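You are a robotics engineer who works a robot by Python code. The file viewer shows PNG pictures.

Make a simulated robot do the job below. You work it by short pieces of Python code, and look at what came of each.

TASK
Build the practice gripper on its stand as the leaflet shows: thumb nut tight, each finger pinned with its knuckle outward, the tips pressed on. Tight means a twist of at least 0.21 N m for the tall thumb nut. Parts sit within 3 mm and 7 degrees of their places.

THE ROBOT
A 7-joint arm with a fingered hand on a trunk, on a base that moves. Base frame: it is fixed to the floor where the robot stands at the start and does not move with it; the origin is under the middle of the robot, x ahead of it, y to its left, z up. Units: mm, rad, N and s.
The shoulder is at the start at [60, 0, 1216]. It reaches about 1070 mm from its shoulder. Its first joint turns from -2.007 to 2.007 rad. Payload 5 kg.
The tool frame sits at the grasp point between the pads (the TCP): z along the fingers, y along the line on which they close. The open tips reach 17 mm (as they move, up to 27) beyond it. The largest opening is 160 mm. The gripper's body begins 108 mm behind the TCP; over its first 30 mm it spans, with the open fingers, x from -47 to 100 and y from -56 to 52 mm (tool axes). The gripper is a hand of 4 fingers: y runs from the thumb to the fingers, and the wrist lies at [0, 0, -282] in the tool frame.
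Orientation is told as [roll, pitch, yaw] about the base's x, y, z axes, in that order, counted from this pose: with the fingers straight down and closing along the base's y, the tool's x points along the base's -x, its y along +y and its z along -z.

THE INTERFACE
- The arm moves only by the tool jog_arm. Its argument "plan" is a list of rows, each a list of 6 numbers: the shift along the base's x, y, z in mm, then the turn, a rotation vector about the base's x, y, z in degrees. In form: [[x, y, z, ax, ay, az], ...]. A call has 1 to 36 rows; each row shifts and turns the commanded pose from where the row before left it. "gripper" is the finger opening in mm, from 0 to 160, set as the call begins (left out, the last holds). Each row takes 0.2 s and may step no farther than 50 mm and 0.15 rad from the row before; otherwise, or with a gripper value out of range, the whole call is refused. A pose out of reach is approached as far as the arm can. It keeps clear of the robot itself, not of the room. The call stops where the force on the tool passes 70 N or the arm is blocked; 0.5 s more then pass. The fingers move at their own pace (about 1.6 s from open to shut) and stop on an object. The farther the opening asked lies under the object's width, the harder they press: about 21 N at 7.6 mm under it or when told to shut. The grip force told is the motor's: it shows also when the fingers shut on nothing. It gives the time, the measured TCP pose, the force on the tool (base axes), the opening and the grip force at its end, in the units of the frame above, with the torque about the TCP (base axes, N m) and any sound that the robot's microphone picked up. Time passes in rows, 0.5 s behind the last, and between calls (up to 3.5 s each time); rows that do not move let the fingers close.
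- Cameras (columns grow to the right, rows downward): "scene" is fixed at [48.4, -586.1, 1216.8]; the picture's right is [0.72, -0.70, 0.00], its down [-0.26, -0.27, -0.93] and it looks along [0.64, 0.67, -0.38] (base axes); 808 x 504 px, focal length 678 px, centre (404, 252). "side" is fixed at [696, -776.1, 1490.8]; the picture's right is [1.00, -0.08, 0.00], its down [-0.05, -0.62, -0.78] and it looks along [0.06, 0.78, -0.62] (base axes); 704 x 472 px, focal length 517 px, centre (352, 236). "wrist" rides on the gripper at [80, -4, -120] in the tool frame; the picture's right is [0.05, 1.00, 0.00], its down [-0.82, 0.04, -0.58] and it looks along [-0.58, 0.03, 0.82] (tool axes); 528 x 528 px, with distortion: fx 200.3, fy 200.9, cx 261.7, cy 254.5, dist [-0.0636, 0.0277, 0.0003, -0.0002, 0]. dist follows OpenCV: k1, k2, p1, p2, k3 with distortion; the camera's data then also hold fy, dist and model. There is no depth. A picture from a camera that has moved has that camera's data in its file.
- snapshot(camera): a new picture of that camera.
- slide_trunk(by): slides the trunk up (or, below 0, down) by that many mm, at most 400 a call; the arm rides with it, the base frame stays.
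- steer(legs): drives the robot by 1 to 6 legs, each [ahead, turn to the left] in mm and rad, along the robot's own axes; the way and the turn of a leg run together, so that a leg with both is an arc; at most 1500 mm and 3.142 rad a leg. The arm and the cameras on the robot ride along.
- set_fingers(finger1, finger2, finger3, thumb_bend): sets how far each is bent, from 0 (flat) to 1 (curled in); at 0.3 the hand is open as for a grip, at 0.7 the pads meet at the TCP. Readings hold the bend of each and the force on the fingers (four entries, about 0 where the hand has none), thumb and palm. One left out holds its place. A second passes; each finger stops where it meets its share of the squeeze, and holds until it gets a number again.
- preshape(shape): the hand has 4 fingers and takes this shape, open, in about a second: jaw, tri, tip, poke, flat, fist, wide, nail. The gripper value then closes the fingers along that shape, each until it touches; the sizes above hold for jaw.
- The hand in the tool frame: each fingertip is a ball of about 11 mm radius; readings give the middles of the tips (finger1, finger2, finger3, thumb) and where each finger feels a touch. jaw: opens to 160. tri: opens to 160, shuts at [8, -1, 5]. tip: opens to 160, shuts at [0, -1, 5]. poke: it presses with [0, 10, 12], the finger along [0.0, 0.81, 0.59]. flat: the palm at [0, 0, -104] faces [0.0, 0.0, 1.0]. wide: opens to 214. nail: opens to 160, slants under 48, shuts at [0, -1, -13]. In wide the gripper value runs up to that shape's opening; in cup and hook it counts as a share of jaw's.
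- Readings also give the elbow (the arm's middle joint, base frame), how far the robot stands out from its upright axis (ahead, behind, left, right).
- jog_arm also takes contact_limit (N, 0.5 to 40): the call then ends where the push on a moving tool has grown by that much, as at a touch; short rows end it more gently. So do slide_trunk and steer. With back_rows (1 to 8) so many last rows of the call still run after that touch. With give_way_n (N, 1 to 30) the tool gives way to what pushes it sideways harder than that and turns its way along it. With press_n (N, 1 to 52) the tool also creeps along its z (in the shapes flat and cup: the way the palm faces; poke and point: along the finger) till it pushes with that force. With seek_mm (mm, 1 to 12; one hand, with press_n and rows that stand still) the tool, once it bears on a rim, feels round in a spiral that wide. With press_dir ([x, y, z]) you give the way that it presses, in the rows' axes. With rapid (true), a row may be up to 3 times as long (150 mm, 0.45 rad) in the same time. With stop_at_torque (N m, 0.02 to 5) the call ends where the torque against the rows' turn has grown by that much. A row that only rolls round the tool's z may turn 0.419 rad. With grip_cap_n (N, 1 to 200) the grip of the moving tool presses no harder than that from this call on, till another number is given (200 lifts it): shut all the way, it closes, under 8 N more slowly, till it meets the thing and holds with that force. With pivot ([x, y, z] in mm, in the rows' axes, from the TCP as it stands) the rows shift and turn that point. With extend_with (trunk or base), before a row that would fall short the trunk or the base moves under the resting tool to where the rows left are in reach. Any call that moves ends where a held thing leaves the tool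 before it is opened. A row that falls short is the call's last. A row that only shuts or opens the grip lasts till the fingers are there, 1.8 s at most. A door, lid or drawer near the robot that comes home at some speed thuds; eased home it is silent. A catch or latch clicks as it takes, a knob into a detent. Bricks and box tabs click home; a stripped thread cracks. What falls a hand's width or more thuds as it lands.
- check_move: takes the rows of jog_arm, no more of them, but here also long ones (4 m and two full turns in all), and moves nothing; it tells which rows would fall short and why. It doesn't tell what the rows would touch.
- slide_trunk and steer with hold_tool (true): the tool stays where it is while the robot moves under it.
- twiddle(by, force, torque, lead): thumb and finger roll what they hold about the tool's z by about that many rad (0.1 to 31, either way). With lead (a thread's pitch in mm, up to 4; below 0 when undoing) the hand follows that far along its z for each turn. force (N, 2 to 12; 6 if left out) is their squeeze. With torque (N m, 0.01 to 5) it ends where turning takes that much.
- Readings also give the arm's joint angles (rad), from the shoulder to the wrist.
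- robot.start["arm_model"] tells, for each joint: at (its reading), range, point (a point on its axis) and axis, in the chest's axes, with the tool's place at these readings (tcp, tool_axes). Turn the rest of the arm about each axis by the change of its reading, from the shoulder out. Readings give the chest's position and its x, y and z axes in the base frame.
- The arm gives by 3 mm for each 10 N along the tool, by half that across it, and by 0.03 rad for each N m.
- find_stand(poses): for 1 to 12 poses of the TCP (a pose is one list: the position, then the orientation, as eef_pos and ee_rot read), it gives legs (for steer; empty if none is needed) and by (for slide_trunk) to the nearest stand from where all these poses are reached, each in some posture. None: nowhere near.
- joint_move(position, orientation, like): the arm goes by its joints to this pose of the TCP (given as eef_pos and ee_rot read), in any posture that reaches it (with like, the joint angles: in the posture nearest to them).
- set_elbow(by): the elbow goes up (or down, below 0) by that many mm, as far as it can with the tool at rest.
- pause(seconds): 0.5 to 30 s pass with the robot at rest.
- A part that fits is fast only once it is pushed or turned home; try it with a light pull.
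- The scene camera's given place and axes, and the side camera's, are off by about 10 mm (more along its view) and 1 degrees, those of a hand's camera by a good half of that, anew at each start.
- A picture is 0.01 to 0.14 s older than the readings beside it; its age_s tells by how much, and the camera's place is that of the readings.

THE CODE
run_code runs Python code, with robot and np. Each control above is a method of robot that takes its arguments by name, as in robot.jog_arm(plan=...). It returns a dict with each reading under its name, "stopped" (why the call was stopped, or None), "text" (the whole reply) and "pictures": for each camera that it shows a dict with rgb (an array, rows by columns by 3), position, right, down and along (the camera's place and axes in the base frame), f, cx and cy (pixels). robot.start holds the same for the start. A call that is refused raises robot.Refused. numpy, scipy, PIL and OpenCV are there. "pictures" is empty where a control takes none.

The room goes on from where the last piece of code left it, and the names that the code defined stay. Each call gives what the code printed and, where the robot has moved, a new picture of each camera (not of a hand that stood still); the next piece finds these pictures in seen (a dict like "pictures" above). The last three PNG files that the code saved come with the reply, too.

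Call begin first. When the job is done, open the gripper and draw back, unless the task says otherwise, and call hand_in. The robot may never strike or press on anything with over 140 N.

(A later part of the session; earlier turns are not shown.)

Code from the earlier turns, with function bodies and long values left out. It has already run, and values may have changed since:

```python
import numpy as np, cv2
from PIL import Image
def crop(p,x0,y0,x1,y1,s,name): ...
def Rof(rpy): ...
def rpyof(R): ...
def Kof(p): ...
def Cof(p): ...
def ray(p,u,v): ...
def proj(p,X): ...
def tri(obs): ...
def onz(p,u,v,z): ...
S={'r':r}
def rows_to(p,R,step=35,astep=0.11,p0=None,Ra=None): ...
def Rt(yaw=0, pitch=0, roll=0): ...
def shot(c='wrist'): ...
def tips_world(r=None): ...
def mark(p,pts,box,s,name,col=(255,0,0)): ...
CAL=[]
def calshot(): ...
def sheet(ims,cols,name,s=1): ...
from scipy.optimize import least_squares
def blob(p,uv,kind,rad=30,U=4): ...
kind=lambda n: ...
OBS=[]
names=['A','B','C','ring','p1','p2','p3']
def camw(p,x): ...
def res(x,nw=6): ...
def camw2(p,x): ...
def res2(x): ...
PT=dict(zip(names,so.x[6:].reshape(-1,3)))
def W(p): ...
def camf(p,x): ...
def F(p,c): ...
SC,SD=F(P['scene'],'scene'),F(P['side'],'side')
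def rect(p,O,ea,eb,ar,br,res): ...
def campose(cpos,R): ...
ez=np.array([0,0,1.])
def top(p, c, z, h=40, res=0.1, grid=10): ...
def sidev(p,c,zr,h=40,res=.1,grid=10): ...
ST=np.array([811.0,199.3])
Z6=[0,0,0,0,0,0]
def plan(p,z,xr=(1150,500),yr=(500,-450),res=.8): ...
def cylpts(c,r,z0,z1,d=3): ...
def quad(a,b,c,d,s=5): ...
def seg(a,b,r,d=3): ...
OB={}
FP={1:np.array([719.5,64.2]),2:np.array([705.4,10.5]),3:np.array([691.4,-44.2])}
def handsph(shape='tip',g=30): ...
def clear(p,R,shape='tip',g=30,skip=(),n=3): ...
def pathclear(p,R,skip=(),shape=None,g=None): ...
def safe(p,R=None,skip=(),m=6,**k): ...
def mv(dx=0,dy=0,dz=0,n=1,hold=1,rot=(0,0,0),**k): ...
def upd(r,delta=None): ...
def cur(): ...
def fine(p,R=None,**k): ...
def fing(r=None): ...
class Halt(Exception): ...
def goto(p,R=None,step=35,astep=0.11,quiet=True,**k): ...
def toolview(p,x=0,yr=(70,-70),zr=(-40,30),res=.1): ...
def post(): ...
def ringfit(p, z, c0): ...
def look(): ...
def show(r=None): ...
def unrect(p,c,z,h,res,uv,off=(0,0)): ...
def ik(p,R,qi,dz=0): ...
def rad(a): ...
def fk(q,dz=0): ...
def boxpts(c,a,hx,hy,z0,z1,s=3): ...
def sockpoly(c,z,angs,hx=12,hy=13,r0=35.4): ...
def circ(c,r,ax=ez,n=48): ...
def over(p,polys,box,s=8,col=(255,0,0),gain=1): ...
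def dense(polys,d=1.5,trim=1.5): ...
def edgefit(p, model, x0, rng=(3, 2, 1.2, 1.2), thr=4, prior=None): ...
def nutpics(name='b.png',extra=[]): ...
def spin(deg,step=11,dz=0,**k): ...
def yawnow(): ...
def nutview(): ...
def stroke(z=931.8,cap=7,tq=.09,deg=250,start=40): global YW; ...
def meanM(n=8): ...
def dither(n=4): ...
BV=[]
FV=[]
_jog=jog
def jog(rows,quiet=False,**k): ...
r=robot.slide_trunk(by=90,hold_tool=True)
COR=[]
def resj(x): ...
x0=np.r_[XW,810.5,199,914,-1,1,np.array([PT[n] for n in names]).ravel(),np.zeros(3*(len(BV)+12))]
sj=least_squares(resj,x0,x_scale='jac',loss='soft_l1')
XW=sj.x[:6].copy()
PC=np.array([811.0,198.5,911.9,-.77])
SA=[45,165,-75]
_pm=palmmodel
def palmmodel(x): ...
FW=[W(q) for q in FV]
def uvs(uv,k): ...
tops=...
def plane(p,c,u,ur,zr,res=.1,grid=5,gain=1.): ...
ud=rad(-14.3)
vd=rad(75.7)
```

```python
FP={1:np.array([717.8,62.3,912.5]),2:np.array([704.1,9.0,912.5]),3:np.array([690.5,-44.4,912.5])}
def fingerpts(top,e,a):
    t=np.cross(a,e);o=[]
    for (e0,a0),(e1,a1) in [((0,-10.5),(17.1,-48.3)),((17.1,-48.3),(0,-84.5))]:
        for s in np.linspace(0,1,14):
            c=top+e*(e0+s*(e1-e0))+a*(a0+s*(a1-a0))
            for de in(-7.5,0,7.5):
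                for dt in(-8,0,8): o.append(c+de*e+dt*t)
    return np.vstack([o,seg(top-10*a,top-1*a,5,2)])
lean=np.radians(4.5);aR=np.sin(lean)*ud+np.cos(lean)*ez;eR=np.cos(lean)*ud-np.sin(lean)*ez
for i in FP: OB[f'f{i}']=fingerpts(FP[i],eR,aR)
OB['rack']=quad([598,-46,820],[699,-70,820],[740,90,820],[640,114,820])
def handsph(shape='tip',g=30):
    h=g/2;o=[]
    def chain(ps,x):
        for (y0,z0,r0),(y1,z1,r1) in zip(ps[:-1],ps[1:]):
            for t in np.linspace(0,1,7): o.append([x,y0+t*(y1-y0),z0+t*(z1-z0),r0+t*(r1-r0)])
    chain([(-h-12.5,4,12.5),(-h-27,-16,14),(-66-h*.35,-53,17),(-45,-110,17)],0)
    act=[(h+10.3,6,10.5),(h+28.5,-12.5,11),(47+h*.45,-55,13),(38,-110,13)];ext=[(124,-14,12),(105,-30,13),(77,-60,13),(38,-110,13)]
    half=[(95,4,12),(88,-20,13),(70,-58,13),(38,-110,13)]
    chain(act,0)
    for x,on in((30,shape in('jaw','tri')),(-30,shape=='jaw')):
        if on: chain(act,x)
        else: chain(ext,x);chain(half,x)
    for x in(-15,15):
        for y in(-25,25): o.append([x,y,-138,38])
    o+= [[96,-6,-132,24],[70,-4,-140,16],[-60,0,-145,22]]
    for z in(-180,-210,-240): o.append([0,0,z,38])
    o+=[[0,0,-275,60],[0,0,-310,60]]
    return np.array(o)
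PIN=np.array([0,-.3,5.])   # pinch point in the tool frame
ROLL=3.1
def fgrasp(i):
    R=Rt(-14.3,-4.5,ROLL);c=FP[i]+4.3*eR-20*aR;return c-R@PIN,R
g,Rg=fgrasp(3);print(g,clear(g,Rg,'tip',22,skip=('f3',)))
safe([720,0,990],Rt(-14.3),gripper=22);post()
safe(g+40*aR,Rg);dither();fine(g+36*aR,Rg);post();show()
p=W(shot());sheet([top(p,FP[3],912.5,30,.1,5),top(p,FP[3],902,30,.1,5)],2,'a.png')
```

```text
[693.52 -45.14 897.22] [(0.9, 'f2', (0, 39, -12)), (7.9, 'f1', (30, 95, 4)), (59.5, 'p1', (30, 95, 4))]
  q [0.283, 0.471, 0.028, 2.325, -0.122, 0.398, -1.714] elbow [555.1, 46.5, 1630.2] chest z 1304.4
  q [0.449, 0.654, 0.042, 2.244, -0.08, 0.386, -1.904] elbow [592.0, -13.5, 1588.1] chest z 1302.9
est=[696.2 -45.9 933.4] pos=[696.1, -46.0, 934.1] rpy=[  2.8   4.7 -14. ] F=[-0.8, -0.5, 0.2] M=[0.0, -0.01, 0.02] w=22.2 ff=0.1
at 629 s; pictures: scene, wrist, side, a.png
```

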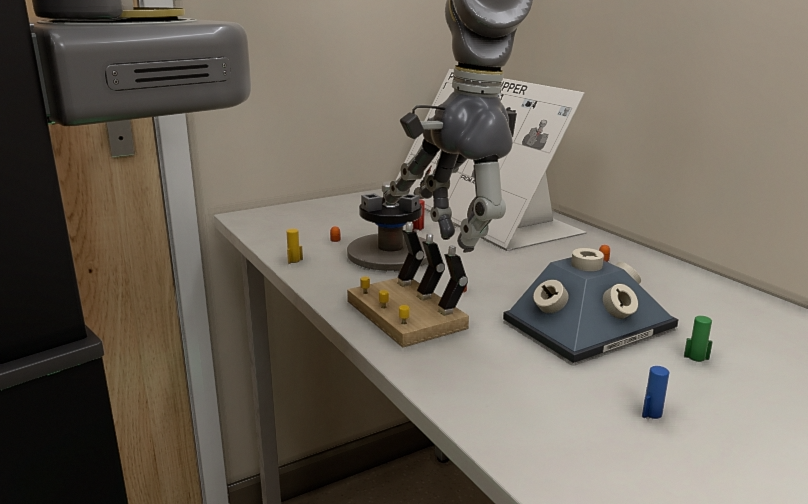

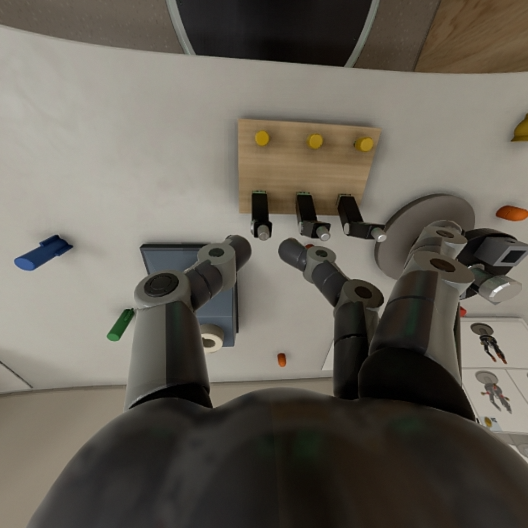

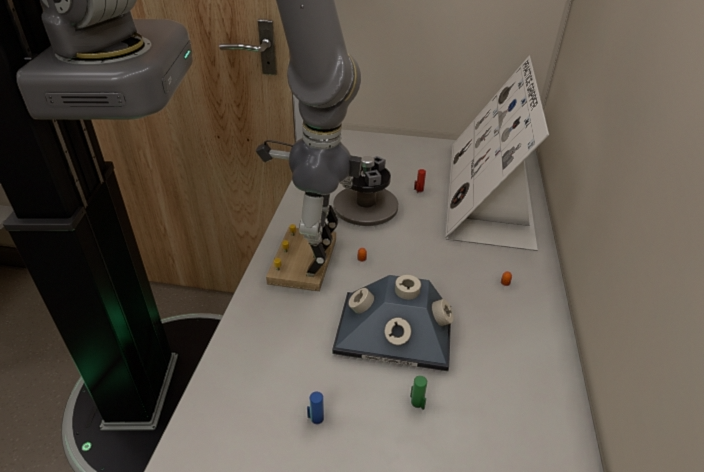

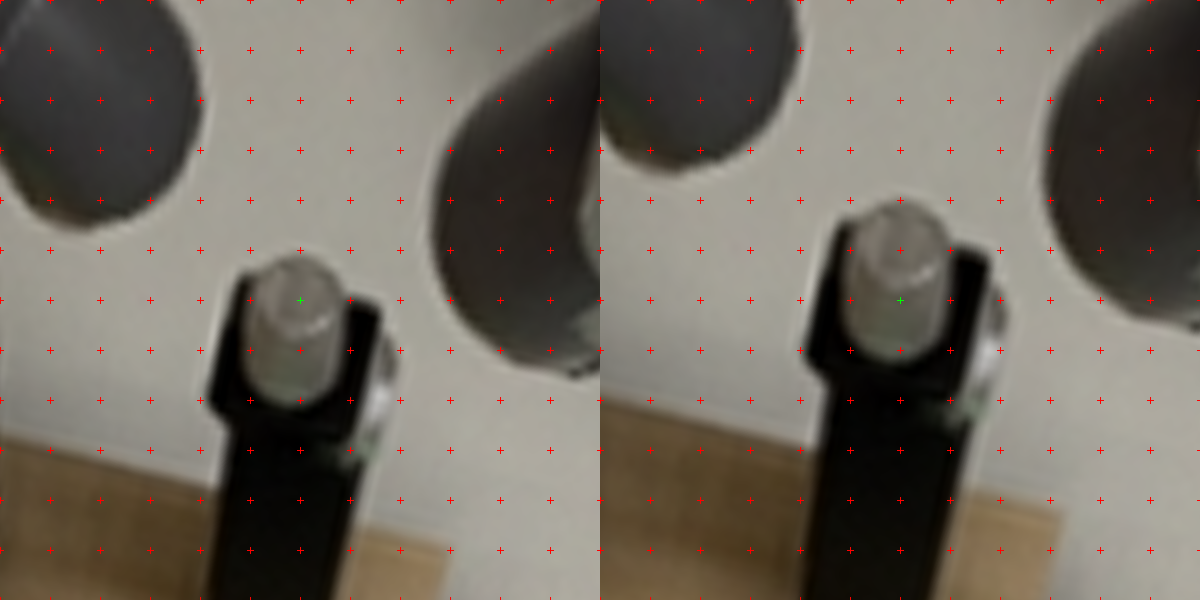

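```python
def take_finger(i,g,Rg):
    r=goto(g,Rg,step=2.5,contact_limit=3);show();fing()
    ims=[shot()['rgb'][180:290,205:325]]
    jog([Z6]*6,gripper=0,grip_cap_n=14);fing();ims.append(shot()['rgb'][180:290,205:325])
    r=jog([[*(aR*2.5),0,0,0]]*12,contact_limit=6);fing();ims.append(shot()['rgb'][180:290,205:325])
    if r['stopped']: raise Halt(r['stopped'])
    del OB[f'f{i}'];sheet(ims,3,'a.png',4.5)
take_finger(3,g+[.3,.3,0],Rg)
fine(cur()[0]+[0,0,8],Rt(-14.3,0,ROLL))
t,Rr=cur();c=t+Rr@PIN-4.3*ud;print(c)
sheet([plane(F(shot('scene'),'scene'),c-8*vd,ud,(-25,35),(830,960),.13,gain=1.4),plane(F(shot('side'),'side'),c-8*vd,ud,(-25,35),(830,960),.13,gain=1.4),plane(W(shot()),c-7*ud,-vd,(-30,30),(830,960),.13,gain=1.4)],3,'b.png')
```

```text
est=[693.7 -44.5 897.6] pos=[693.3, -43.7, 898.5] rpy=[  3.3   4.4 -14.5] F=[-0.5, 0.6, -0.2] M=[-0.04, -0.02, -0.01] w=22.2 ff=0.2
   tips [[30.1, 122.6, -12.0], [-0.5, 22.3, 5.7], [-30.1, 124.5, -14.6], [-0.5, -22.3, 3.6]] ff [0.0, 0.0, 0.0, 0.0, 0.0, 0.0] touch None
est=[693.7 -44.5 897.6] pos=[693.2, -44.0, 898.3] rpy=[  3.3   4.4 -14.4] F=[0.11, -0.11, -0.01] M=[0.02, 0.0, -0.01] w=14.1 ff=14.0
   tips [[30.5, 108.0, -1.3], [0.2, 16.4, 6.1], [-30.7, 95.9, 3.8], [0.7, -18.4, 3.4]] ff [0.0, 11.8, 0.0, 0.0, 11.9, 0.1] touch [None, [1.6, 7.7, 4.7], None, [-0.2, -8.8, 3.4]]
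est=[696.1 -44.6 927.6] pos=[696.3, -43.5, 928.0] rpy=[  3.3   4.4 -14.4] F=[0.9, -0.2, -0.7] M=[0.01, -0.02, 0.01] w=14.1 ff=13.9
   tips [[30.5, 108.0, -1.3], [0.2, 16.4, 6.1], [-30.7, 95.9, 3.8], [0.7, -18.4, 3.4]] ff [0.0, 11.8, 0.0, 0.0, 11.8, 0.0] touch [None, [0.4, 8.8, 4.7], None, [-0.2, -8.6, 3.7]]
[691.61 -43.31 930.53]
at 638 s; pictures: scene, wrist, side, a.png, b.png
```

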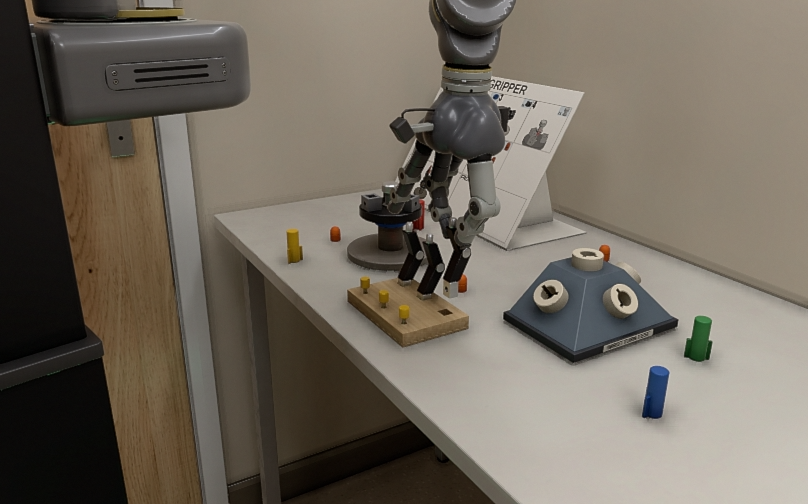

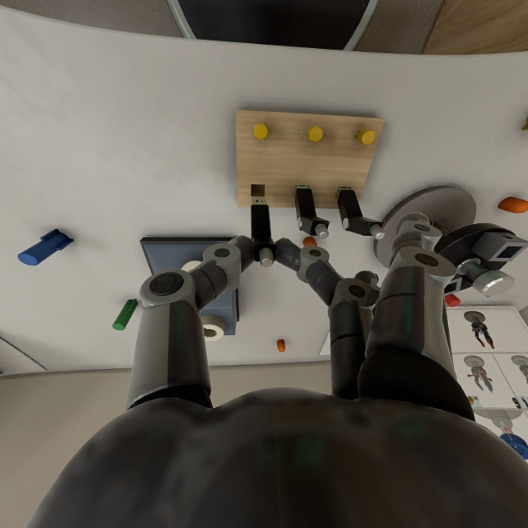

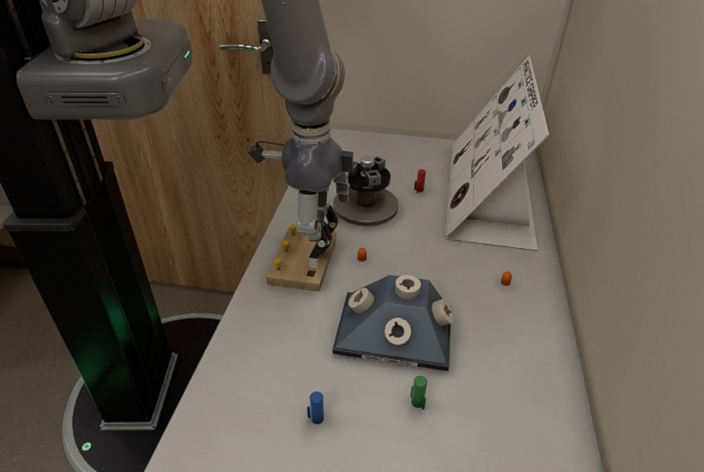

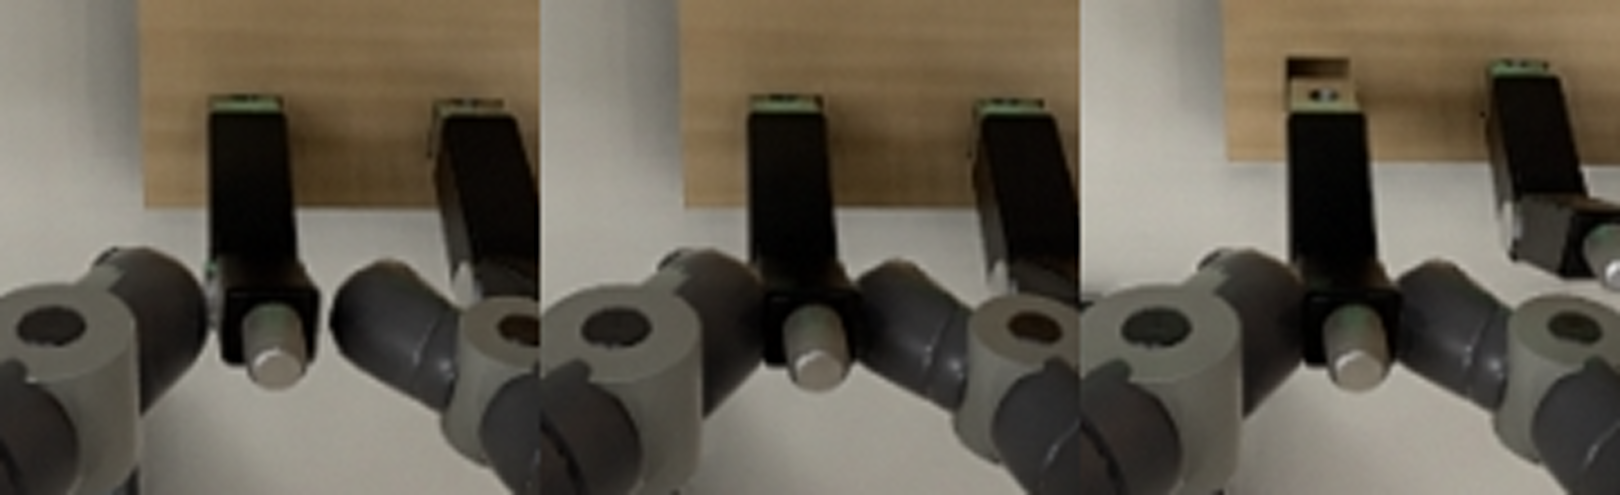

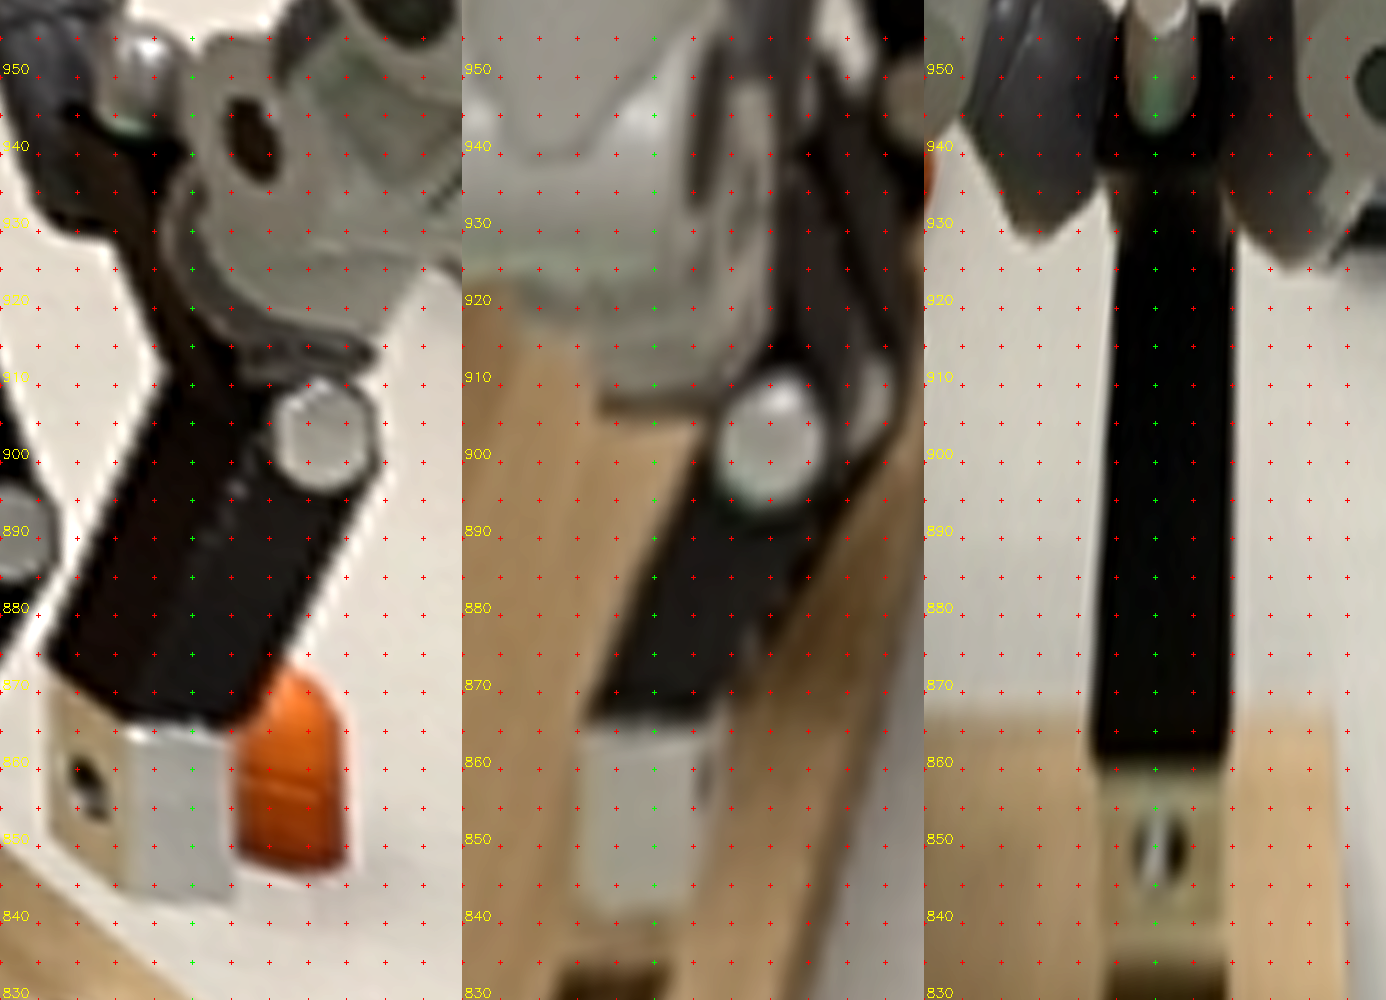

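```python
t,Rr=cur();TB=Rr.T@(np.r_[(c-1.8*ud-.7*vd)[:2],842.3]-t);print(TB)
def sock(a,z=PC[2]): return np.r_[PC[:2],z]+35.87*rad(a+PC[3])
def over_socket(a,TB,zhigh=945):
    t,Rr=cur();goto([t[0],t[1],zhigh+94],None,step=10)
    Rn=Rt(a+PC[3],0,ROLL);g=sock(a,zhigh)-Rn@TB
    y0=np.degrees(S['r']['ee_rot'][2]);y1=a+PC[3]
    if a==165: y1-=360
    mid=(cur()[0]+g)/2
    safe(mid,Rt((y0+y1)/2,0,ROLL),step=15,astep=.08);safe(g,Rn,step=15,astep=.08);post()
    goto(sock(a,920)-Rn@TB,Rn,step=6);dither();fine(sock(a,916)-Rn@TB,Rn);show()
def check_tang(a,TB):
    p=W(shot());x,n,e=edgefit(p,palmmodel,PC);print('palm',x,n,e)
    t,Rr=cur();b=t+Rr@TB;u,v=rad(a+x[3]),rad(a+x[3]+90)
    s=np.r_[x[:2],x[2]]+35.87*u;print('tang-socket (radial,tang,z)',((b-s)@u).round(2),((b-s)@v).round(2),(b-s)[2].round(2))
    face=[np.array([b-7*u+sy*8*v+h*ez for sy,h in[(-1,0),(1,0),(1,23.5),(-1,23.5),(-1,0)]])]
    uv=proj(p,b)[0].astype(int)
    im=over(p,face+sockpoly(x,x[2],[a+x[3]],7.3,8.3,35.87),(uv[0]-30,uv[1]-30,uv[0]+30,uv[1]+30),12,gain=1.5)
    Image.fromarray(im).save('a.png')
    sheet([sidev(F(shot(c),c),sock(a),(890,970),30,.1,5) for c in ['scene','side']],2,'b.png')
    return b-s
over_socket(45,TB);d=check_tang(45,TB)
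```

```text
[ 5.74 -5.63 93.1 ]
  q [0.031, 0.585, 0.36, 1.943, -0.45, 0.798, -2.136] elbow [602.7, 106.9, 1605.9] chest z 1302.6
est=[ 840.   227.9 1009.5] pos=[839.1, 227.7, 1010.0] rpy=[ 2.9 -0.1 44.2] F=[-0.4, -0.2, -0.6] M=[0.02, 0.01, -0.02] w=14.1 ff=14.2
palm [811.36 199.08 912.42  -0.7 ] 246 0.1975728947470745
tang-socket (radial,tang,z) -0.79 -0.38 3.78
at 651 s; pictures: scene, wrist, side, a.png, b.png
```

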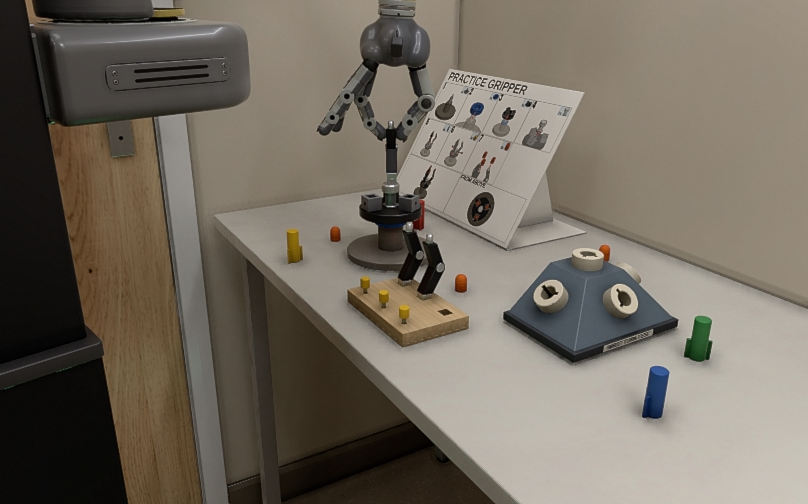

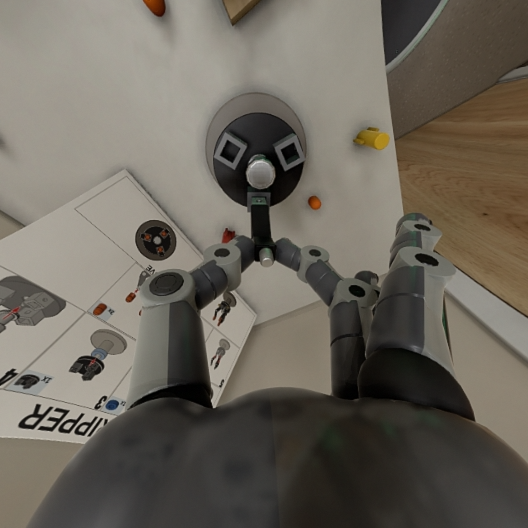

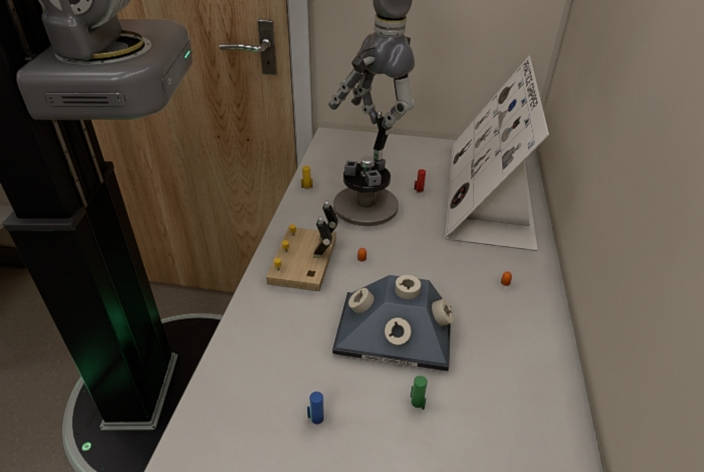

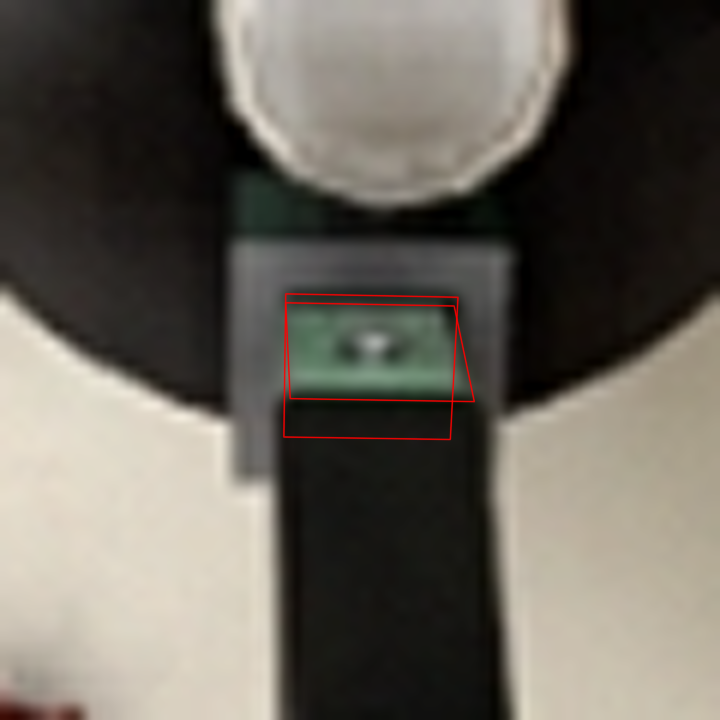

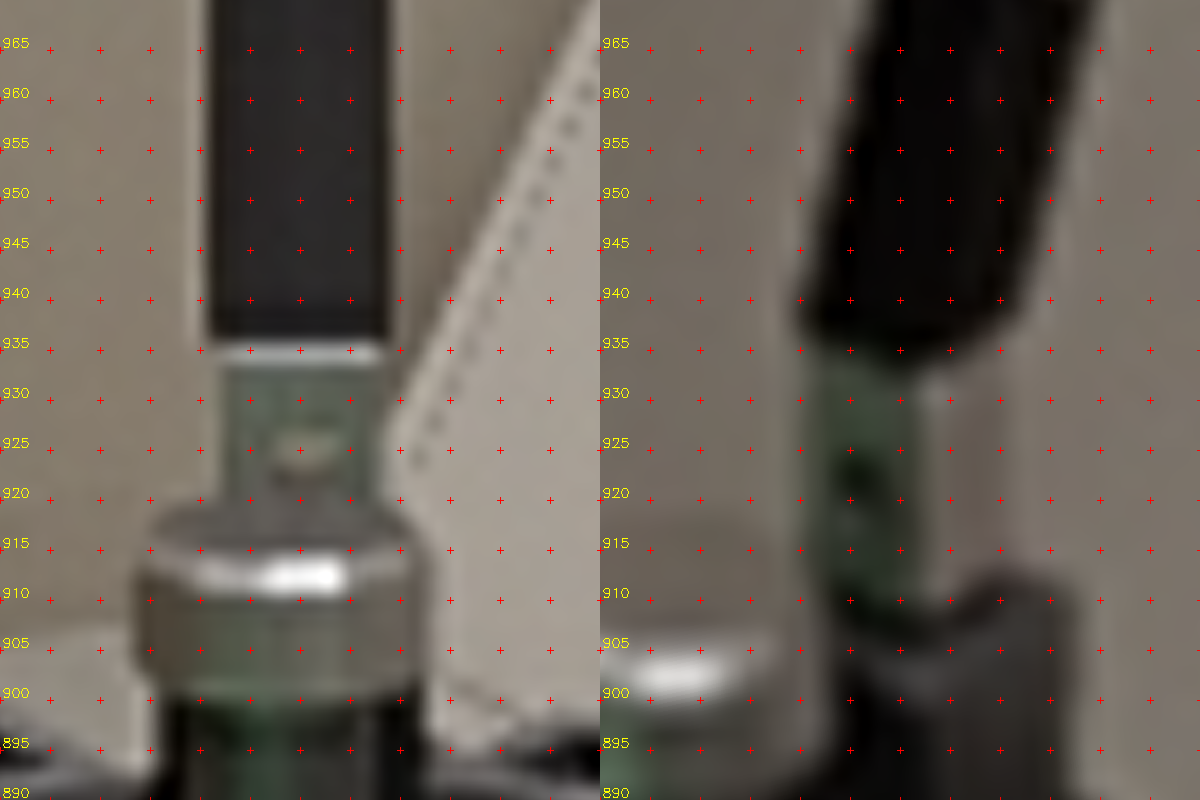

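```python
def insert(a,dr,dt):
    mv(*(dr*rad(a)+dt*rad(a+90)),quiet=True)
    r=mv(dz=-31,n=31,hold=0,contact_limit=4);fing()
    t,Rr=cur();print('tang bottom',t+Rr@TB)
    sheet([sidev(F(shot(c),c),sock(a),(880,1010),35,.14,5) for c in ['scene','side']],2,'b.png')
insert(45,.6,.6)
```

```text
STOP: stopped in row 29: the force on the tool changed by as much as was asked; t | est=[839.8 228.8 982.9] pos=[839.7, 229.5, 982.9] rpy=[ 2.9  0.  44.2] F=[0.2, -0.1, 1.1] M=[0.0, 0.02, 0.0] w=14.4 ff=13.7
   tips [[30.5, 108.0, -1.3], [0.2, 16.4, 6.1], [-30.7, 95.9, 3.8], [-0.4, -18.7, 3.2]] ff [0.0, 12.8, 0.0, 0.1, 12.8, 0.0] touch [None, [0.2, 8.3, 4.8], None, [-0.1, -9.1, 4.3]]
tang bottom [836.33 224.12 889.64]
at 658 s; pictures: scene, wrist, side, b.png
```

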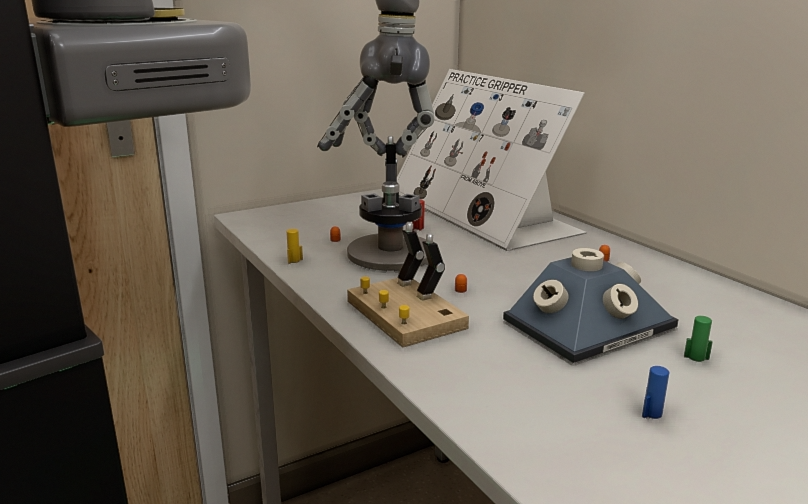

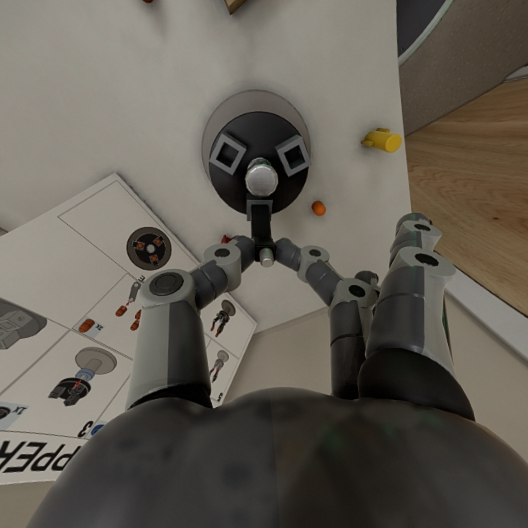

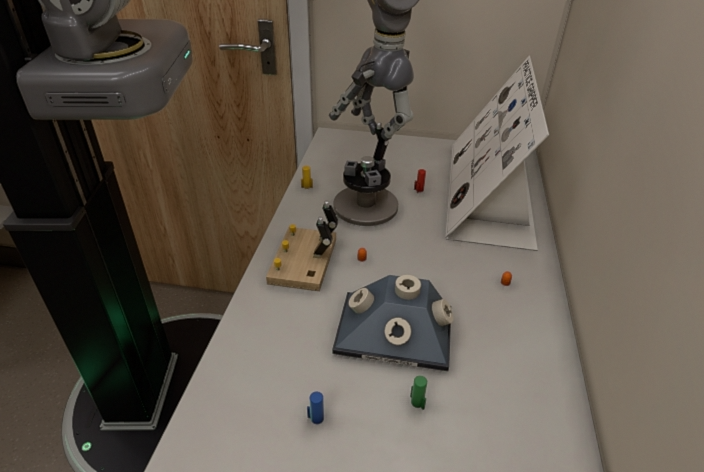

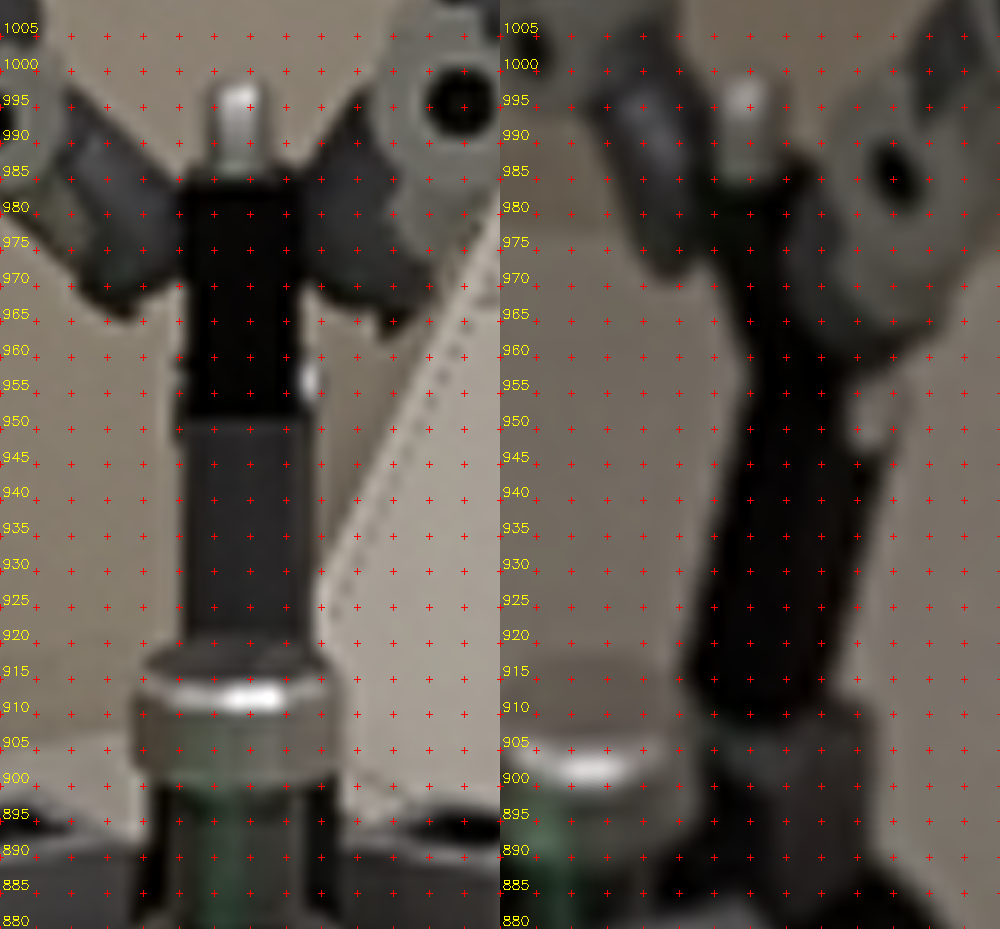

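```python
def release_finger(a):
    r=mv(dz=-3,n=6,hold=0,contact_limit=6)
    jog([Z6]*3,gripper=28);mv(dz=50,n=8)
    OB[f'F{a}']=fingerpts(sock(a,997),rad(a+PC[3]),ez)
release_finger(45)
def approach_finger(i):
    g,Rg=fgrasp(i);print(clear(g,Rg,'tip',22,skip=(f'f{i}',)))
    y0=np.degrees(S['r']['ee_rot'][2]);y0=y0-360 if y0>110 else y0
    t=cur()[0];safe([t[0],t[1],1045],None)
    safe([(t[0]+g[0])/2,(t[1]+g[1])/2,1045],Rt((y0-14.3)/2))
    safe([g[0],g[1],1030],Rg,gripper=22)
    safe(g+40*aR,Rg);dither();fine(g+36*aR,Rg);post();show()
    p=W(shot());sheet([top(p,FP[i],912.5,30,.1,5),top(p,FP[i],902,30,.1,5)],2,'a.png')
    return g,Rg
g,Rg=approach_finger(2)
```

```text
STOP: stopped in row 6: the force on the tool changed by as much as was asked; th | est=[839.8 229.  982.7] pos=[840.0, 229.4, 982.7] rpy=[ 2.9  0.  44.2] F=[-1.2, 0.3, 1.3] M=[-0.02, -0.01, 0.0] w=14.2 ff=14.1
est=[840.  229.1 982.7] pos=[840.8, 229.5, 982.5] rpy=[ 2.9  0.  44.2] F=[0.07, -0.07, 0.74] M=[0.0, 0.01, -0.01] w=28.4 ff=0.0
est=[ 840.   229.  1032.6] pos=[839.8, 228.7, 1032.6] rpy=[ 2.9 -0.1 44.2] F=[0.3, -0.5, 0.8] M=[0.0, 0.01, -0.01] w=28.4 ff=0.0
[(0.8, 'f1', (0, 39, -12)), (34.8, 'palmS', (-30, 124, -14)), (59.5, 'rack', (0, -23, 4))]
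  q [0.375, 0.649, 0.106, 2.267, -0.157, 0.363, -1.684] elbow [600.5, 7.4, 1588.3] chest z 1302.2
est=[709.8   7.5 933. ] pos=[709.8, 7.4, 932.9] rpy=[  3.    4.8 -14.6] F=[0.5, -0.2, 0.1] M=[-0.02, 0.01, 0.02] w=21.2 ff=0.1
at 671 s; pictures: scene, wrist, side, a.png
```

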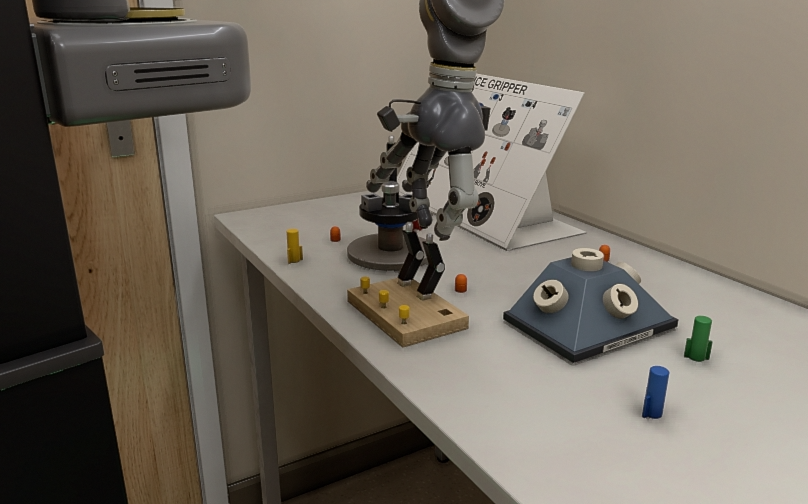

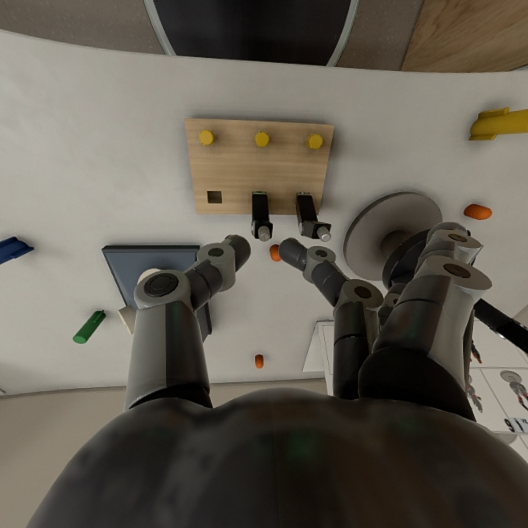

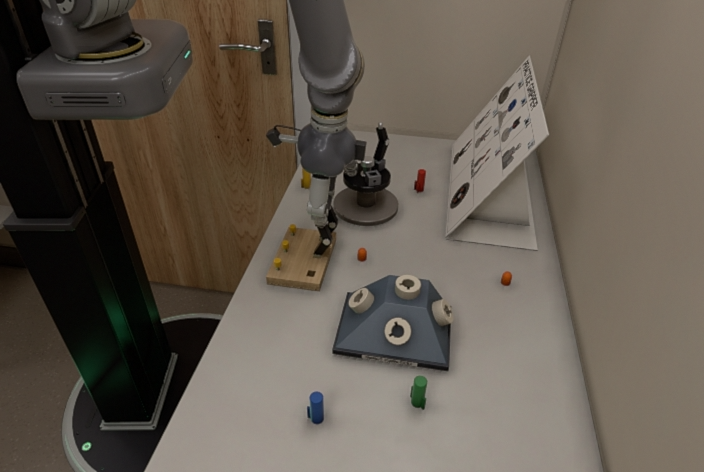

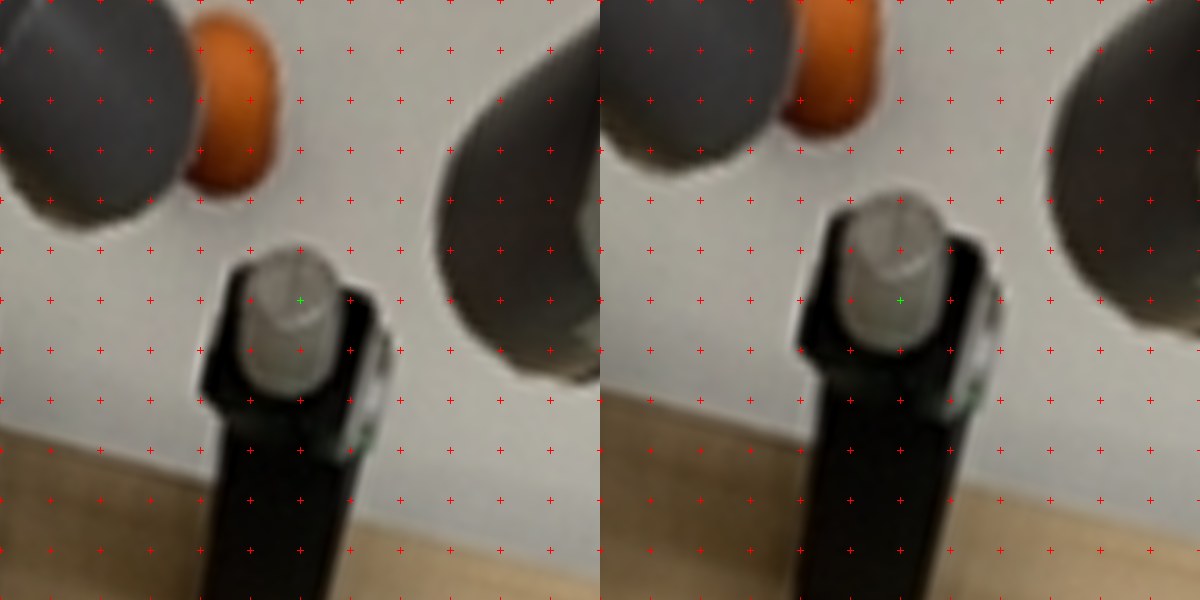

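```python
take_finger(2,g+[1.0,.5,0],Rg)
fine(cur()[0]+[0,0,8],Rt(-14.3,0,ROLL))
t,Rr=cur();c=t+Rr@PIN-4.3*ud;print(c,t+Rr@TB)
sheet([plane(F(shot('scene'),'scene'),c-8*vd,ud,(-25,35),(830,960),.13,gain=1.4),plane(F(shot('side'),'side'),c-8*vd,ud,(-25,35),(830,960),.13,gain=1.4),plane(W(shot()),c-7*ud,-vd,(-30,30),(830,960),.13,gain=1.4)],3,'c.png')
over_socket(-75,TB);d=check_tang(-75,TB)
```

```text
est=[708.    8.9 897.6] pos=[707.8, 9.1, 898.7] rpy=[  3.2   4.  -14.4] F=[0.7, 0.1, 1.0] M=[0.02, -0.01, 0.0] w=21.2 ff=0.1
   tips [[30.6, 123.7, -15.2], [0.7, 21.1, 6.3], [-29.7, 122.3, -11.9], [0.1, -23.9, 3.4]] ff [0.0, 0.1, 0.0, 0.0, 0.0, 0.1] touch None
est=[708.    8.9 897.6] pos=[707.9, 9.0, 898.6] rpy=[  3.2   4.  -14.4] F=[0.0, 0.0, 0.09] M=[-0.01, -0.02, 0.01] w=11.5 ff=14.2
   tips [[30.0, 96.1, 3.7], [0.3, 15.9, 5.8], [-29.9, 97.3, 4.2], [-0.2, -19.0, 3.5]] ff [0.0, 13.3, 0.1, 0.0, 13.2, 0.0] touch [None, [-0.2, 7.9, 6.8], None, [0.0, -9.3, 4.7]]
est=[710.2   8.6 927.6] pos=[709.9, 9.5, 927.8] rpy=[  3.2   4.  -14.4] F=[0.1, 0.5, 0.1] M=[-0.02, 0.0, -0.02] w=11.5 ff=14.2
   tips [[29.3, 94.8, 4.0], [0.3, 15.9, 5.8], [-30.0, 95.2, 3.6], [-0.2, -19.0, 3.5]] ff [0.1, 13.2, 0.1, 0.0, 13.5, 0.0] touch [None, [-0.4, 7.6, 5.8], None, [-0.2, -9.0, 5.2]]
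[705.64   9.79 930.7 ] [703.89   9.48 842.45]
  q [-0.243, 0.468, -0.112, 2.115, -0.037, 0.595, -0.414] elbow [566.8, 149.2, 1632.3] chest z 1302.7
est=[ 821.7  158.4 1009.2] pos=[821.3, 158.7, 1008.9] rpy=[  3.4  -0.2 -75.6] F=[-0.3, -0.8, -0.6] M=[0.0, -0.01, -0.01] w=11.4 ff=14.2
palm [810.41 198.06 912.07  -0.86] 179 0.18901794979091033
tang-socket (radial,tang,z) -0.15 1.08 3.81
at 691 s; pictures: scene, wrist, side, c.png, a.png, b.png
```

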